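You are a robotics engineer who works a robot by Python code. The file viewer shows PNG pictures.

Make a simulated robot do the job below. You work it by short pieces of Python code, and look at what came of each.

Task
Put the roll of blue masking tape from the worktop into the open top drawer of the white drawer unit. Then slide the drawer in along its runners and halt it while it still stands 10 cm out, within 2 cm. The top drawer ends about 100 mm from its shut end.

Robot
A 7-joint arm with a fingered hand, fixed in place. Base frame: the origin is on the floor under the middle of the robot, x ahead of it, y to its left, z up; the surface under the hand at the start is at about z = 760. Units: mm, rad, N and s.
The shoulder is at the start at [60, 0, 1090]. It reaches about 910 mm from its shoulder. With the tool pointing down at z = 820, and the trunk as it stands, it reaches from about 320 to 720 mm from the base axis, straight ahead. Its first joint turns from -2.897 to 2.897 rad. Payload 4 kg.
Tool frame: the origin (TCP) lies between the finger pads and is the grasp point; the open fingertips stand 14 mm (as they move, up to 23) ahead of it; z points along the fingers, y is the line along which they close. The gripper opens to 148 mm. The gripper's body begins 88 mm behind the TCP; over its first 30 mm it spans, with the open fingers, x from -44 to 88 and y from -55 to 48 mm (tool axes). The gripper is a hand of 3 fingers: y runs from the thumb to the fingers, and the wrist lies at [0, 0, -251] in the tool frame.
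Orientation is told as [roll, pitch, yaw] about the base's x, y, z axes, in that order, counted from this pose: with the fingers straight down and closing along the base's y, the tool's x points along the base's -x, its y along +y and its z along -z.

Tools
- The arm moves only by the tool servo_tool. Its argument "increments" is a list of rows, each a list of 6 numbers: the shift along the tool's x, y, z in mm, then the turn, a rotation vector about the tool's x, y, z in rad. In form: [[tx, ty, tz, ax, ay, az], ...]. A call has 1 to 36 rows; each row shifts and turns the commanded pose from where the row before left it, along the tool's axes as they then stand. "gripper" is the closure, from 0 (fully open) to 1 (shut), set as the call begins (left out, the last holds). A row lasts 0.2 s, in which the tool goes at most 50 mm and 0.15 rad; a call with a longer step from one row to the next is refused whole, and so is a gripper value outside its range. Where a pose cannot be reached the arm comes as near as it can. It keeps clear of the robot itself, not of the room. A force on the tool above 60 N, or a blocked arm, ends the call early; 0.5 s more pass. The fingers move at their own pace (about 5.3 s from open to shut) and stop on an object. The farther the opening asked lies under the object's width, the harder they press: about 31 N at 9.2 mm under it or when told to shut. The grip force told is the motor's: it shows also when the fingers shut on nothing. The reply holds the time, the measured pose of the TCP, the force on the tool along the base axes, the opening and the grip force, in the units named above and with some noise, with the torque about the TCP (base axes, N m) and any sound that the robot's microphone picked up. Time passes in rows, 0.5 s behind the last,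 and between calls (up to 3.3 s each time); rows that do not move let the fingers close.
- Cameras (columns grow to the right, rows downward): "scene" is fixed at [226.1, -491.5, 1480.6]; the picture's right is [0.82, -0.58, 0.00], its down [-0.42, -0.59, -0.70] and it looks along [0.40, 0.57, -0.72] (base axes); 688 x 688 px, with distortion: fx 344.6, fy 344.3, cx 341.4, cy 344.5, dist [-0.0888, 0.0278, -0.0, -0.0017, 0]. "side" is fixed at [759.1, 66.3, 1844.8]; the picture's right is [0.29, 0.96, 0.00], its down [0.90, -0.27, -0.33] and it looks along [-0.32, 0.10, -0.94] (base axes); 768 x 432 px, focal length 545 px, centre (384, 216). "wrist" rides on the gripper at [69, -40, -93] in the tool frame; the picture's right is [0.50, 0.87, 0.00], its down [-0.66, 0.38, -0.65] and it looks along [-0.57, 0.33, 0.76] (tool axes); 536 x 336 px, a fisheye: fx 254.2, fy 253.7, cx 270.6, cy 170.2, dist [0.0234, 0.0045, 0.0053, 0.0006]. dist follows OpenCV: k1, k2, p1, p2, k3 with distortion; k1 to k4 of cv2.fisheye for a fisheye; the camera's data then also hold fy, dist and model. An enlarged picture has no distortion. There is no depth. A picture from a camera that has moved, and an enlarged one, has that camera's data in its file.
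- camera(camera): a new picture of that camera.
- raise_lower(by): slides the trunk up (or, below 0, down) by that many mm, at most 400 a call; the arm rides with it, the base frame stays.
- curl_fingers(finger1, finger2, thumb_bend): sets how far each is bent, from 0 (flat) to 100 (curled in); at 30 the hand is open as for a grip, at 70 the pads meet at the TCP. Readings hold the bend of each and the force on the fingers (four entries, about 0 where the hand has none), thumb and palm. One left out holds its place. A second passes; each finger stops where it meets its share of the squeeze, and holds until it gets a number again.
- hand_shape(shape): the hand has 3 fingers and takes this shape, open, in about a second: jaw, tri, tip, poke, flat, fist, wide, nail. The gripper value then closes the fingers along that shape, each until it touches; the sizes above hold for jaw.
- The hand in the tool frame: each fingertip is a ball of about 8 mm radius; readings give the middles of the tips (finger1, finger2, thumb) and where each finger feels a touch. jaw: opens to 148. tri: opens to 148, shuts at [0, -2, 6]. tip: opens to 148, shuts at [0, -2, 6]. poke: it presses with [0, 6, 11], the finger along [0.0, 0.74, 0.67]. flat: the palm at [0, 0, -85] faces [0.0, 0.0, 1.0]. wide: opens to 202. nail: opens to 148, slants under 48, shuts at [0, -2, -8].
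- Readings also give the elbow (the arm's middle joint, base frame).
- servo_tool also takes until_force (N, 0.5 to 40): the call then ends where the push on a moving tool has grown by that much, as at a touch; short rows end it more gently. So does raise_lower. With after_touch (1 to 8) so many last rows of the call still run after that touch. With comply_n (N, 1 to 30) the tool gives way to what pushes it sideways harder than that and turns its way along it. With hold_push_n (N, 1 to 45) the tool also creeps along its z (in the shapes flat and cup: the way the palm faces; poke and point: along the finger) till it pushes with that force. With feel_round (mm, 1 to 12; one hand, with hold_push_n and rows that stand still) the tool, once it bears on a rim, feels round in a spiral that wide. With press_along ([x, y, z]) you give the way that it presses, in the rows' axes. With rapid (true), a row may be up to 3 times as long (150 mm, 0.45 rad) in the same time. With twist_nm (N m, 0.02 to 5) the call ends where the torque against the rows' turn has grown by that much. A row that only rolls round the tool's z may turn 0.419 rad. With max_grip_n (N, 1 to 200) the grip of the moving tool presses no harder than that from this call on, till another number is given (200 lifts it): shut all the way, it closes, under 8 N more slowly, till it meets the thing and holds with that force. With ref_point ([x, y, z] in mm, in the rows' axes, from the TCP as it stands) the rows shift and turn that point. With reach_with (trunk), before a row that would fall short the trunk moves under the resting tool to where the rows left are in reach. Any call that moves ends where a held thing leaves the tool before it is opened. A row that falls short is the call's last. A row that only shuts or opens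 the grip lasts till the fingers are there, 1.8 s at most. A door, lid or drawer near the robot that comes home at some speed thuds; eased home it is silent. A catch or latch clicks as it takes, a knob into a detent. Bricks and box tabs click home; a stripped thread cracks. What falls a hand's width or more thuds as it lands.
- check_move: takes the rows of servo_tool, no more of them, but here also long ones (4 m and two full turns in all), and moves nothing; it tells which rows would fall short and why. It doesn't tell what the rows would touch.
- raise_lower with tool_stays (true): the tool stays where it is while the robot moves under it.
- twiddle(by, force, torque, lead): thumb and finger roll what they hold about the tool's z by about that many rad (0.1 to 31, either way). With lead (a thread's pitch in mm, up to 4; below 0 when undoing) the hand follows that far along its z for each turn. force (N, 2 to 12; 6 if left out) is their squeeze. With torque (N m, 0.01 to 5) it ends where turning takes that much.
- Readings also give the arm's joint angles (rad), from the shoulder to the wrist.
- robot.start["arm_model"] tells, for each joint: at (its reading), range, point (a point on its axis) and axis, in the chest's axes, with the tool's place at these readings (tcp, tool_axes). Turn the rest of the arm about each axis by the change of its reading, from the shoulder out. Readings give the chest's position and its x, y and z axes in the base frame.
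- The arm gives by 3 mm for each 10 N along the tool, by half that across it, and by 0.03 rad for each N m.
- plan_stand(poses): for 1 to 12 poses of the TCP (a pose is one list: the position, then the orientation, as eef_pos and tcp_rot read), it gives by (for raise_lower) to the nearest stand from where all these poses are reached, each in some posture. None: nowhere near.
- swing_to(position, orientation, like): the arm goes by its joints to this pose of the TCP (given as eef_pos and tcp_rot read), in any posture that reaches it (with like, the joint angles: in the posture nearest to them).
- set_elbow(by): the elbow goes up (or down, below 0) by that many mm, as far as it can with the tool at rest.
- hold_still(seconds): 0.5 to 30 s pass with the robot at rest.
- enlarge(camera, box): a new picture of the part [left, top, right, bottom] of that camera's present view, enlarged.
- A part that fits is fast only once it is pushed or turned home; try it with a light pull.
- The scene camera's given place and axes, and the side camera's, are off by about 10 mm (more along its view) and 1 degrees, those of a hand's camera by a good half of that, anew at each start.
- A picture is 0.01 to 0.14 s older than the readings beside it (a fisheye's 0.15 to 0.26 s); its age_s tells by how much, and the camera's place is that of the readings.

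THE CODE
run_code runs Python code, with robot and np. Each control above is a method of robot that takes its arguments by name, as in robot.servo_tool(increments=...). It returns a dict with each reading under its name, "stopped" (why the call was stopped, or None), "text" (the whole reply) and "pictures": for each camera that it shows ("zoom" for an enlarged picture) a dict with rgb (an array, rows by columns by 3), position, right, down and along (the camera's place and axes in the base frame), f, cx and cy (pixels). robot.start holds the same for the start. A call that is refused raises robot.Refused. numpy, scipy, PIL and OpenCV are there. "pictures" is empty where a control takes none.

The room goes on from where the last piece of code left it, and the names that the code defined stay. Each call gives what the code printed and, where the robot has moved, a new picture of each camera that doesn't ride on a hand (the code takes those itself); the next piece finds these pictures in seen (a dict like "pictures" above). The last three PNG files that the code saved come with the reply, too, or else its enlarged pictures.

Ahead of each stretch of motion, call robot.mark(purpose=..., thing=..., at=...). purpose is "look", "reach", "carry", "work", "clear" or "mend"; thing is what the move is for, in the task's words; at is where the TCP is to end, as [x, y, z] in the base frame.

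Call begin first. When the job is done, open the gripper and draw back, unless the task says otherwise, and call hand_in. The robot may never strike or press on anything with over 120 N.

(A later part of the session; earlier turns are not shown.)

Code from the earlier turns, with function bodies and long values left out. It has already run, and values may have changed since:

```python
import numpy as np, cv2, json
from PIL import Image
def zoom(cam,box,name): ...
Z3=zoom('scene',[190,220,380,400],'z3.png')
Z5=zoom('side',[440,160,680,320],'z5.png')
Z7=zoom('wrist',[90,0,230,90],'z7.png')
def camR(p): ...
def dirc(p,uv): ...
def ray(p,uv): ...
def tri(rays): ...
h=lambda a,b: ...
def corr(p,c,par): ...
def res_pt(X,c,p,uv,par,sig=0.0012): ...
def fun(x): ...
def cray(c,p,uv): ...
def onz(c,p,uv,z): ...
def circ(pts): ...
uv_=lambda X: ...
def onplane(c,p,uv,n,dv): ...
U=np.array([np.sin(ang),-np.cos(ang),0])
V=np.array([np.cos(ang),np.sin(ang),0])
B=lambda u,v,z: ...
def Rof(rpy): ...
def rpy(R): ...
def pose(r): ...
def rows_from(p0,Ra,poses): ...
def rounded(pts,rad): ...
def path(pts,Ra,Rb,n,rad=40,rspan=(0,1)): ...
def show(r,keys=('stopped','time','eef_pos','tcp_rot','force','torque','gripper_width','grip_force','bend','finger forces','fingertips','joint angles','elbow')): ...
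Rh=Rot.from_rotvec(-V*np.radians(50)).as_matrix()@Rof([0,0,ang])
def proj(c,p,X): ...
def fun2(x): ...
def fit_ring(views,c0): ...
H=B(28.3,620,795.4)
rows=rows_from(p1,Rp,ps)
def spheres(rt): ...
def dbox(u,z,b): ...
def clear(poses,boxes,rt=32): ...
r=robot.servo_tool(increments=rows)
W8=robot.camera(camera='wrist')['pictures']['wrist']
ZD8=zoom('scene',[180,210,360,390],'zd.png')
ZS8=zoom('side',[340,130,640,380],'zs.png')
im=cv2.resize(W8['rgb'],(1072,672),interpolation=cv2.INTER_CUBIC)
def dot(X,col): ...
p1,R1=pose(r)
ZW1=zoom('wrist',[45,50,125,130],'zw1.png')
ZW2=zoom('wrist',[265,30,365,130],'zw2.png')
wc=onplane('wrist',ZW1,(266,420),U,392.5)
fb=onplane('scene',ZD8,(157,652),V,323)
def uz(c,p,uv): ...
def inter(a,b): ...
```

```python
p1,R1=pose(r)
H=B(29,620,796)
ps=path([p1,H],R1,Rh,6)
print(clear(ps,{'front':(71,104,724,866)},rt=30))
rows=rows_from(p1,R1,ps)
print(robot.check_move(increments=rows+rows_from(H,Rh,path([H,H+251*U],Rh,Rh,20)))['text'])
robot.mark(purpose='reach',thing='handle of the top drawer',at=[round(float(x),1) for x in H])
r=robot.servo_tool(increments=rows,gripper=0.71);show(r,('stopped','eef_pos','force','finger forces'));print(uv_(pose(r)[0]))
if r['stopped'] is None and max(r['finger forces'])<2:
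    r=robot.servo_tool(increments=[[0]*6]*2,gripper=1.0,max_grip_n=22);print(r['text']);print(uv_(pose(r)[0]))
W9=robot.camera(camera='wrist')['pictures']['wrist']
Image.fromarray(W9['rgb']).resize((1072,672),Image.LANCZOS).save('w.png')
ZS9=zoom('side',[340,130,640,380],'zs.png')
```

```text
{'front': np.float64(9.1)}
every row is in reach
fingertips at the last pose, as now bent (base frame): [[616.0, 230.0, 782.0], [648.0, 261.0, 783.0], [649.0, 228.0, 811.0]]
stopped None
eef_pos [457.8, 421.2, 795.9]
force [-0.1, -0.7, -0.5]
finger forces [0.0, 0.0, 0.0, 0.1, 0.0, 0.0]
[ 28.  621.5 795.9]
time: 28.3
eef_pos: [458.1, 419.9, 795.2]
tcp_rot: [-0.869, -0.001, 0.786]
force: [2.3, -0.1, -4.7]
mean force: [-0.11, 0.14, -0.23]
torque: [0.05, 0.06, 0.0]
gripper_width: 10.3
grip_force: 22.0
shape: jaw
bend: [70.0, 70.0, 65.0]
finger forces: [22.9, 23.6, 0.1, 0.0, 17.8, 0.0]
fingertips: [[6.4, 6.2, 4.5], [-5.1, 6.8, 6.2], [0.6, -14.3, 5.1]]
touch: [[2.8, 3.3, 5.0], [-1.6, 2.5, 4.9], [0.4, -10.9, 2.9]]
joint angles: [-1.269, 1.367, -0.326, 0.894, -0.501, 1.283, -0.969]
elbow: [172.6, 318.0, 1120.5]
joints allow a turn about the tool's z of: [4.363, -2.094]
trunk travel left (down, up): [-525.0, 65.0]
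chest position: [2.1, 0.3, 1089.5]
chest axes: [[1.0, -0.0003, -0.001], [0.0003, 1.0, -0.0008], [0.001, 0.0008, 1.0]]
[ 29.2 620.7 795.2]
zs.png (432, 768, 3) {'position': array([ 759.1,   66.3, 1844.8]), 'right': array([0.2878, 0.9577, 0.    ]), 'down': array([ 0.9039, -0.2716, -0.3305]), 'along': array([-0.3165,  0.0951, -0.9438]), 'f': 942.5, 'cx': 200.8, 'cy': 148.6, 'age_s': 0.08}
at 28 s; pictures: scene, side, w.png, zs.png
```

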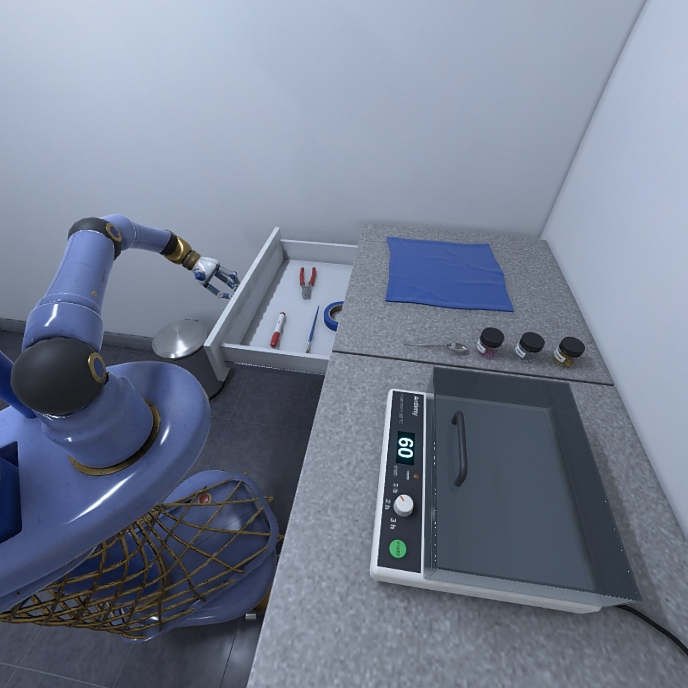

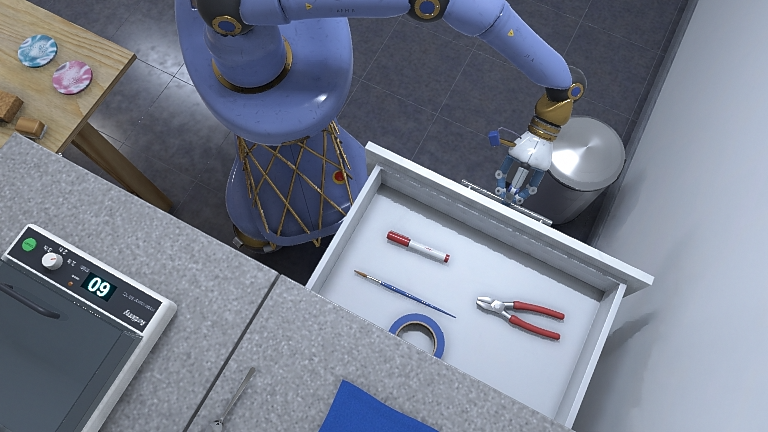

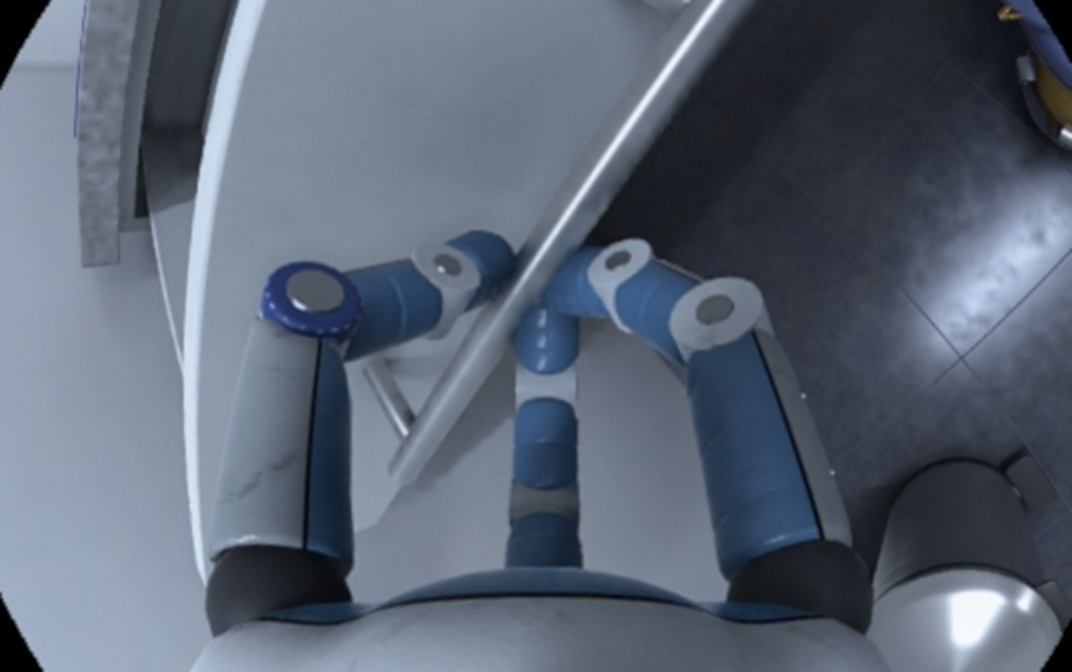

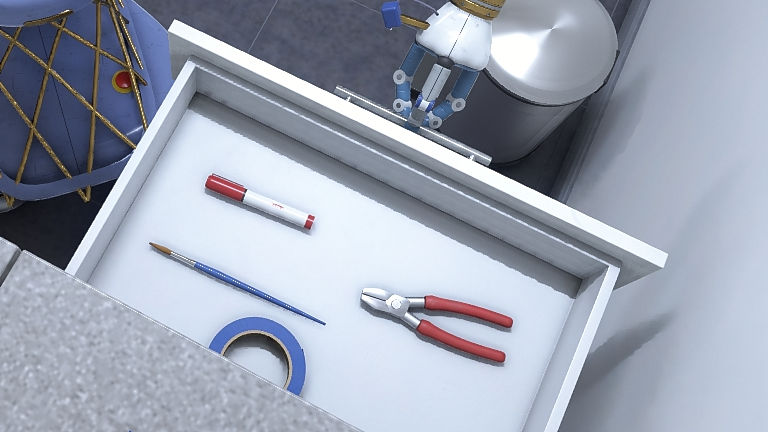

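```python
E=H+252*U
robot.mark(purpose='work',thing='top drawer',at=[round(float(x),1) for x in E])
r=robot.servo_tool(increments=rows_from(H,Rh,path([H,E],Rh,Rh,26)));print(r['text']);print(uv_(pose(r)[0]))
W10=robot.camera(camera='wrist')['pictures']['wrist']
Image.fromarray(W10['rgb']).resize((1072,672),Image.LANCZOS).save('w.png')
ZD10=zoom('scene',[250,215,420,385],'zd.png')
ZS10=zoom('side',[270,230,630,432],'zs.png')
```

```text
time: 33.7
eef_pos: [633.7, 244.3, 794.9]
tcp_rot: [-0.871, 0.0, 0.786]
force: [-3.6, 2.5, -1.3]
torque: [0.02, -0.03, -0.01]
gripper_width: 10.3
grip_force: 21.6
shape: jaw
bend: [70.0, 70.0, 65.0]
finger forces: [0.0, 0.0, 0.1, 0.0, 17.7, 0.1]
fingertips: [[5.5, 6.6, 4.2], [-4.7, 6.9, 6.3], [-0.4, -12.2, 4.4]]
touch: [-, -, [-0.6, -8.6, 1.5]]
joint angles: [-0.955, 1.285, -0.452, 1.148, -0.592, 0.859, -1.122]
elbow: [262.4, 260.9, 1151.9]
joints allow a turn about the tool's z of: [4.887, -2.094]
trunk travel left (down, up): [-525.0, 65.0]
chest position: [0.2, 0.0, 1090.2]
chest axes: [[1.0, 0.0, -0.0004], [0.0, 1.0, -0.0005], [0.0004, 0.0005, 1.0]]
[277.5 619.9 794.9]
zd.png (688, 688, 3) {'position': array([ 226.1, -491.5, 1480.6]), 'right': array([ 0.8151, -0.5793,  0.    ]), 'down': array([-0.4162, -0.5856, -0.6956]), 'along': array([ 0.403 ,  0.567 , -0.7184]), 'f': 1370.1, 'cx': 369.2, 'cy': 525.1, 'age_s': 0.094}
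zs.png (432, 768, 3) {'position': array([ 759.1,   66.3, 1844.8]), 'right': array([0.2878, 0.9577, 0.    ]), 'down': array([ 0.9039, -0.2716, -0.3305]), 'along': array([-0.3165,  0.0951, -0.9438]), 'f': 1163.6, 'cx': 243.2, 'cy': -28.8, 'age_s': 0.054}
at 34 s; pictures: scene, side, w.png, zd.png, zs.png
```

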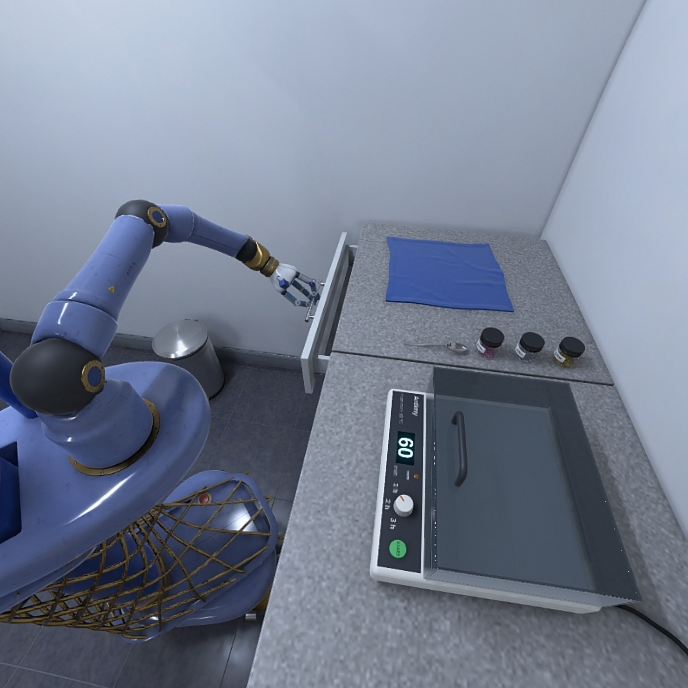

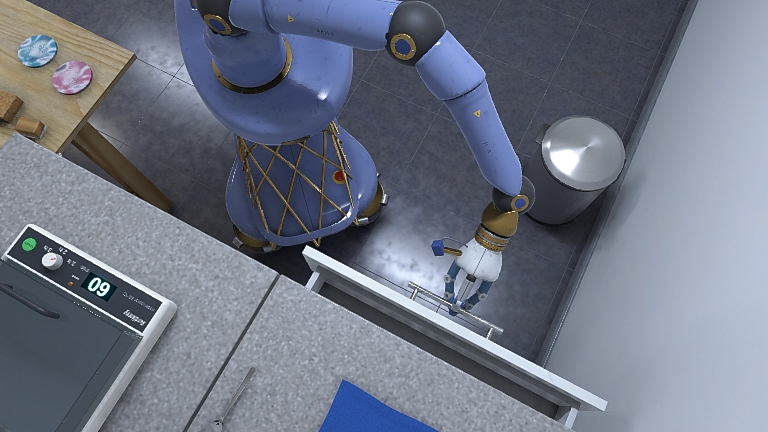

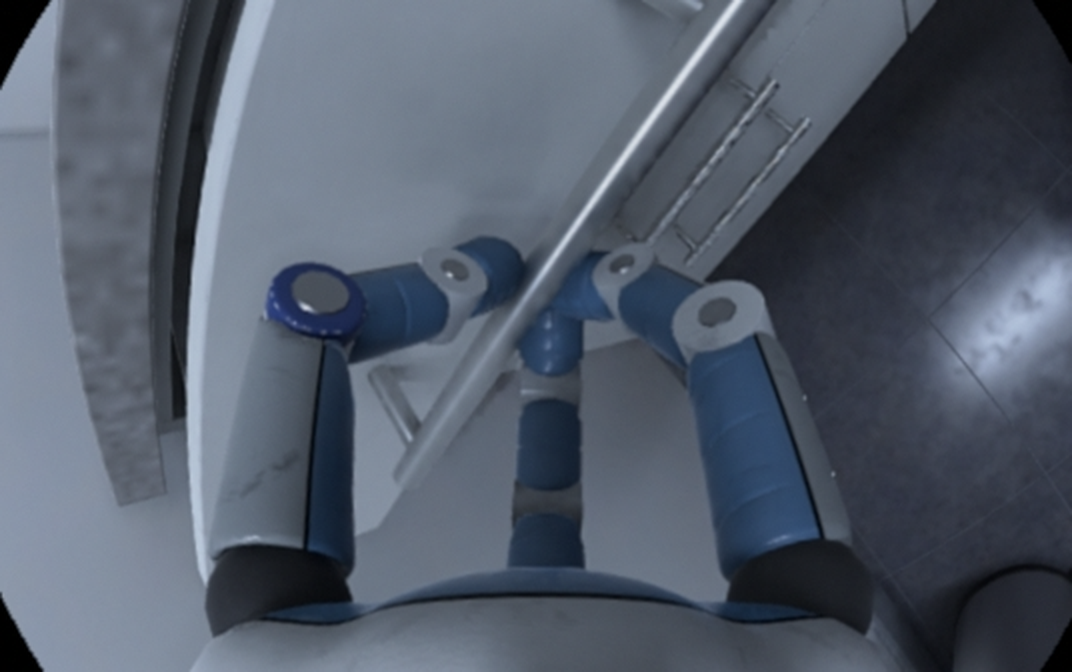

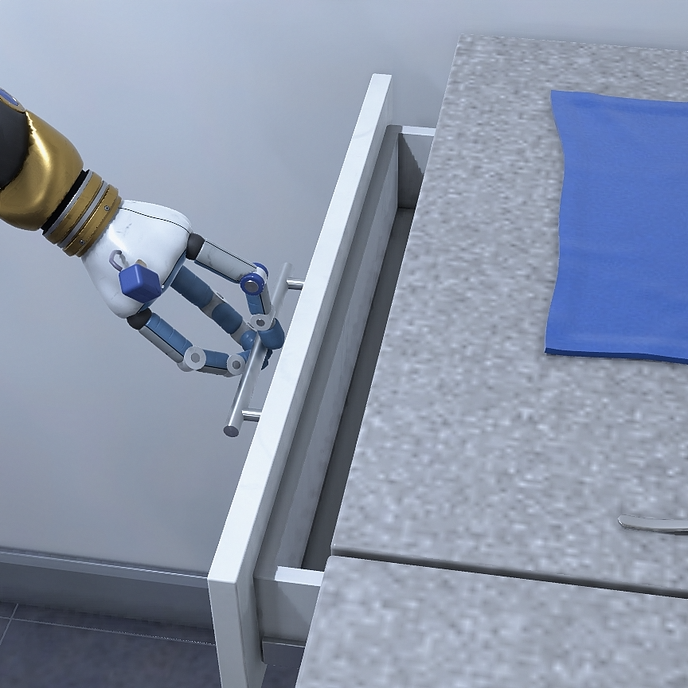

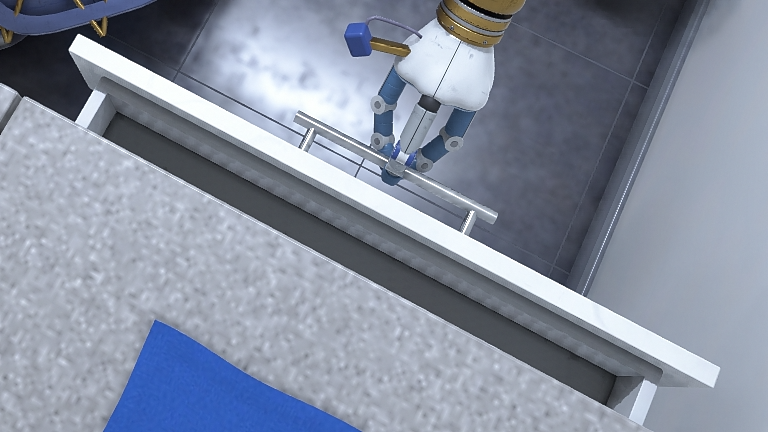

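```python
a=[uv_(onz('scene',ZD10,u,865)) for u in ((208,577),(236,581),(373,74),(392,75))]
b=[uv_(onz('side',ZS10,u,865)) for u in ((78.5,34),(69,50),(720,368),(714,387))]
print(a,b)
print('out by',423-np.mean([a[0][0],a[2][0],b[0][0],b[2][0]]))
# lower drawers' handles (near ends, v=520) as a second reference
print([uv_(onplane('wrist',W10,u,V,520.5)) for u in (h(773,81),h(806,120))],uv_(onz('scene',ZD10,(231,431),795.5)))
```

```text
[array([316.6, 324.1, 865. ]), array([333.5, 323.7, 865. ]), array([318.4, 915.6, 865. ]), array([335.1, 916.5, 865. ])] [array([317.7, 321.6, 865. ]), array([334.1, 321.6, 865. ]), array([317.8, 916.4, 865. ]), array([333.6, 917.2, 865. ])]
out by 105.375
[array([395.7, 520.5, 492.7]), array([406.7, 520.5, 335.7])] [278.5 520.5 795.5]
at 34 s; pictures: none, as the robot has not moved
```

```python
ZW3=zoom('wrist',[300,25,420,145],'zw3.png')
im=ZW3['rgb'].copy()
for u_,col in ((385,(255,0,0)),):
    for z in np.arange(300,660,10):
        for v in (520.5,720):
            q=proj('wrist',ZW3,B(u_,v,z));cv2.circle(im,(int(round(q[0])),int(round(q[1]))),1,col,-1)
Image.fromarray(im).resize((1072,1072),Image.LANCZOS).save('zw3.png')
ZW4=zoom('wrist',[45,190,115,260],'zw4.png')
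```

```text
zw3.png (536, 536, 3) {'position': array([554. , 228.5, 883.9]), 'right': array([-0.7491,  0.0416, -0.6612]), 'down': array([-0.0631,  0.989 ,  0.1338]), 'along': array([ 0.6595,  0.142 , -0.7381]), 'f': 852.0, 'cx': -99.5, 'cy': 619.6, 'age_s': 0.209}
zw4.png (536, 536, 3) {'position': array([554. , 228.5, 883.9]), 'right': array([-0.7491,  0.0416, -0.6612]), 'down': array([-0.0631,  0.989 ,  0.1338]), 'along': array([ 0.6595,  0.142 , -0.7381]), 'f': 973.8, 'cx': 1212.6, 'cy': -17.2, 'age_s': 0.209}
at 34 s; pictures: zw3.png, zw4.png
```

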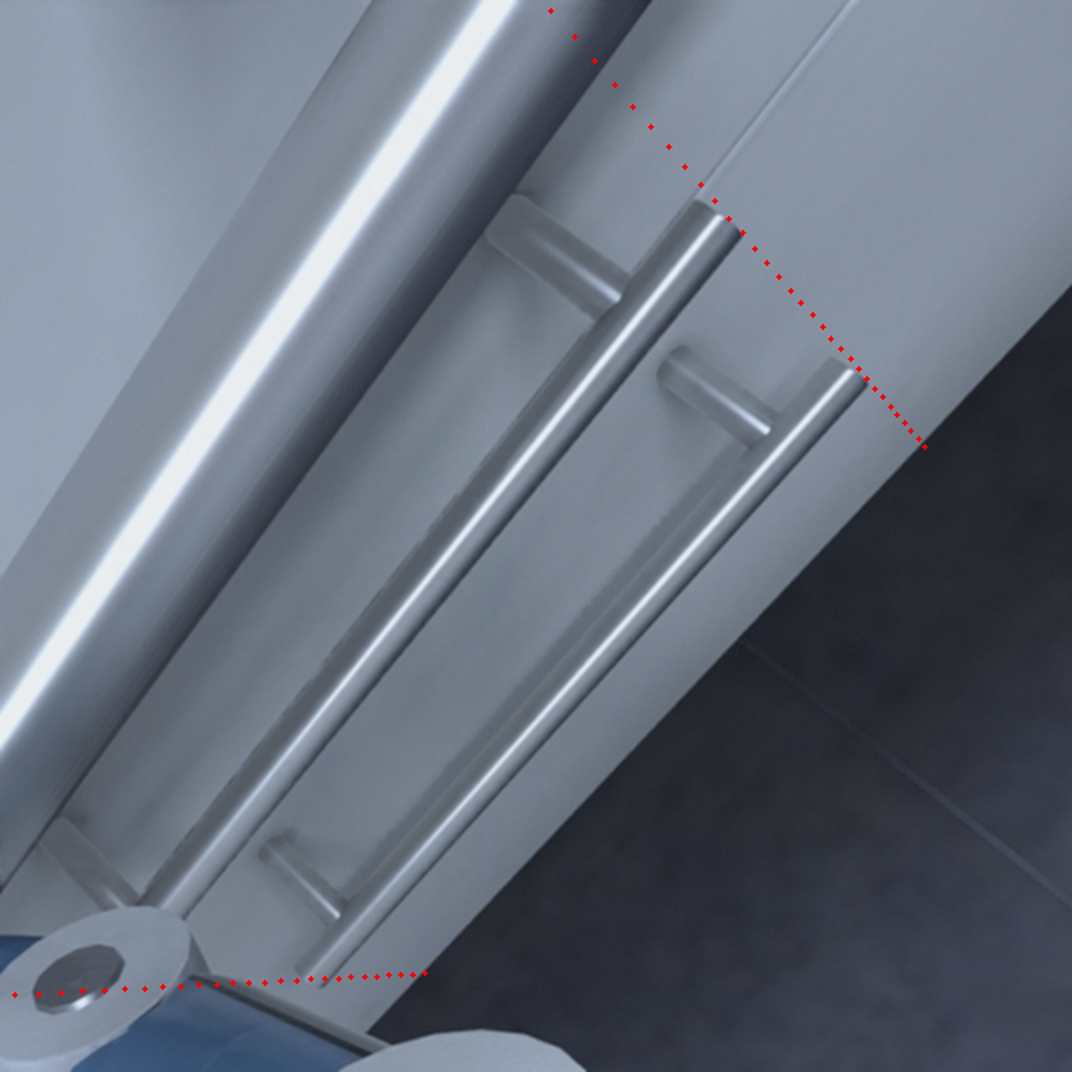

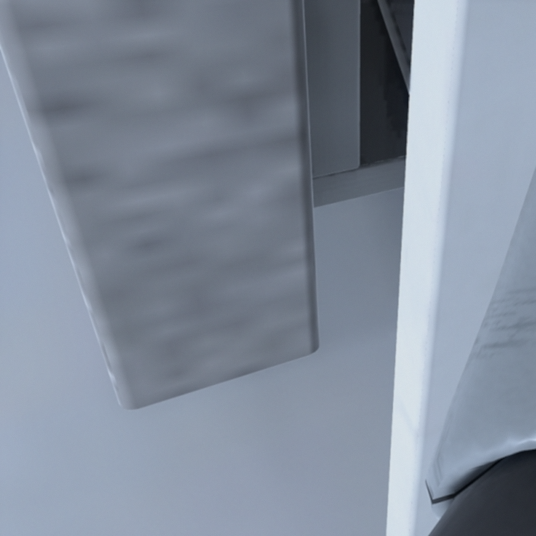

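```python
print('carcass edge',[uv_(onplane('wrist',ZW4,u,V,917.5)) for u in [(315,207),(403,187)]],'worktop corner',uv_(onplane('wrist',ZW4,(318,351),V,919.5)))
p1,R1=pose(r)
F=B(170,570,950)
ps=path([p1,p1-70*Rh[:,2],F],Rh,Rh,14,rad=35)
rows=rows_from(p1,Rh,ps);ck=robot.check_move(increments=rows);print(ck['text'])
if 'every row' in ck['text']:
    robot.mark(purpose='clear',thing='top drawer',at=[round(float(x),1) for x in F])
    r=robot.servo_tool(increments=[[0]*6],gripper=0.75);show(r,('stopped','gripper_width','force','finger forces'))
    if max(r['finger forces'])<3:
        r=robot.servo_tool(increments=rows,gripper=0.0);print(r['text'])
ZD11=zoom('scene',[250,215,420,385],'zd.png')
ZS11=zoom('side',[270,230,630,432],'zs.png')
W11=robot.camera(camera='wrist')['pictures']['wrist']
Image.fromarray(W11['rgb']).resize((1072,672),Image.LANCZOS).save('w.png')
```

```text
carcass edge [array([441.4, 917.5, 863.9]), array([441.4, 917.5, 841.8])] worktop corner [393.6 919.5 871.1]
every row is in reach
fingertips at the last pose, as now bent (base frame): [[520.0, 279.0, 943.0], [527.0, 286.0, 942.0], [532.0, 274.0, 959.0]]
stopped None
gripper_width 38.1
force [0.1, 0.2, -0.4]
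finger forces [0.0, 0.0, 0.0, 0.0, 0.0, 0.1]
time: 39.6
eef_pos: [524.3, 283.2, 951.2]
tcp_rot: [-0.868, -0.004, 0.787]
force: [-0.4, 0.0, 0.4]
torque: [0.01, 0.0, -0.01]
gripper_width: 147.0
grip_force: 0.1
shape: jaw
bend: [30.0, 30.0, 30.0]
finger forces: [0.0, 0.0, 0.1, 0.0, 0.0, 0.0]
fingertips: [[71.4, 42.0, 5.5], [-71.7, 41.6, 5.4], [0.6, -82.6, 5.9]]
joint angles: [-1.21, 0.84, -0.463, 1.51, -0.627, 1.031, -1.105]
elbow: [170.8, 249.5, 1290.8]
joints allow a turn about the tool's z of: [5.236, -2.094]
trunk travel left (down, up): [-524.0, 66.0]
chest position: [-0.2, -0.3, 1090.1]
chest axes: [[1.0, 0.0, 0.0], [0.0, 1.0, -0.0001], [0.0, 0.0001, 1.0]]
zd.png (688, 688, 3) {'position': array([ 226.1, -491.5, 1480.6]), 'right': array([ 0.8151, -0.5793,  0.    ]), 'down': array([-0.4162, -0.5856, -0.6956]), 'along': array([ 0.403 ,  0.567 , -0.7184]), 'f': 1370.1, 'cx': 369.2, 'cy': 525.1, 'age_s': 0.055}
zs.png (432, 768, 3) {'position': array([ 759.1,   66.3, 1844.8]), 'right': array([0.2878, 0.9577, 0.    ]), 'down': array([ 0.9039, -0.2716, -0.3305]), 'along': array([-0.3165,  0.0951, -0.9438]), 'f': 1163.6, 'cx': 243.2, 'cy': -28.8, 'age_s': 0.081}
at 40 s; pictures: scene, side, zd.png, zs.png, w.png
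```

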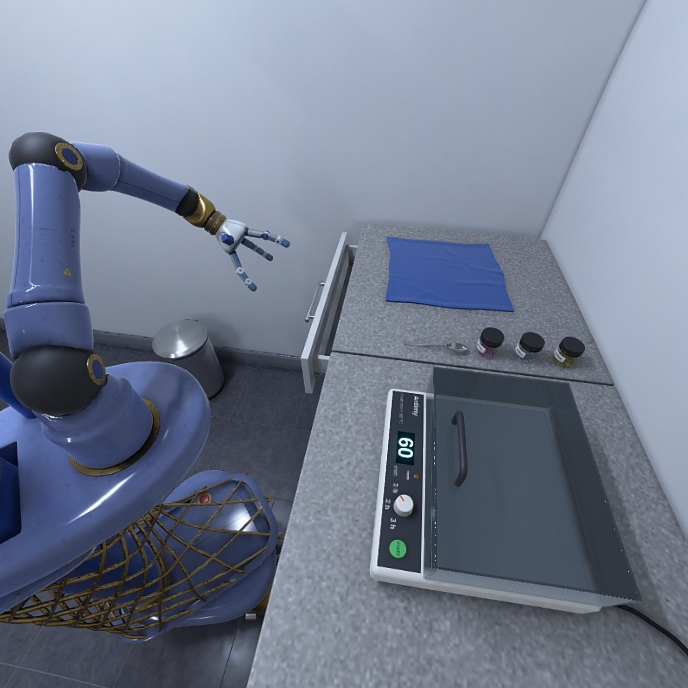

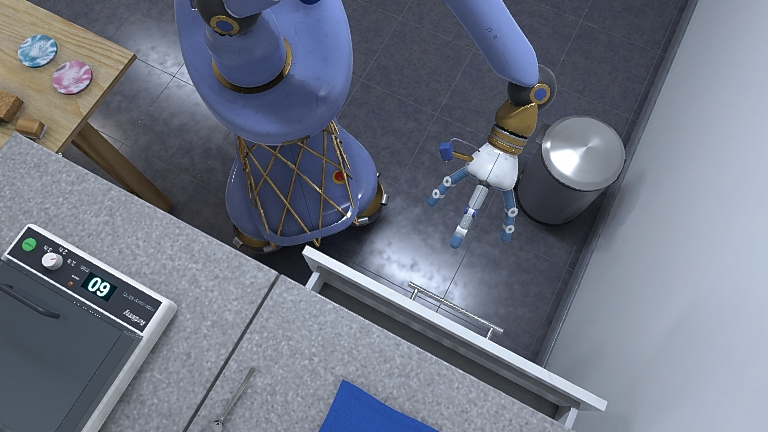

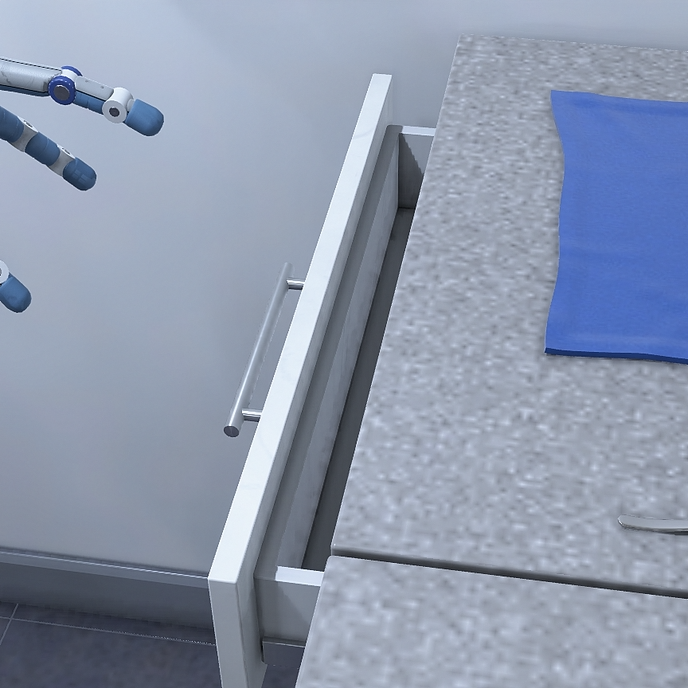

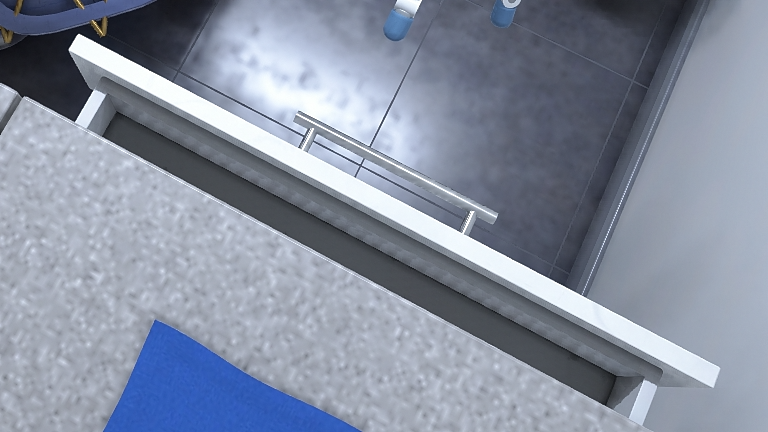

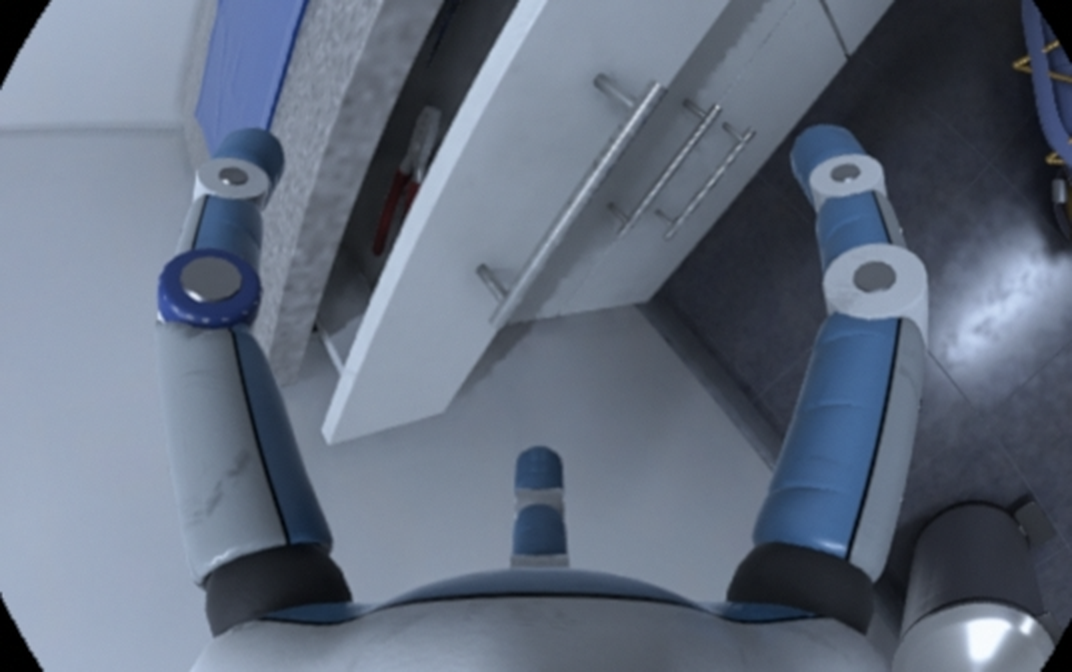

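Request:
hand_in()

```text
Handed in.
```

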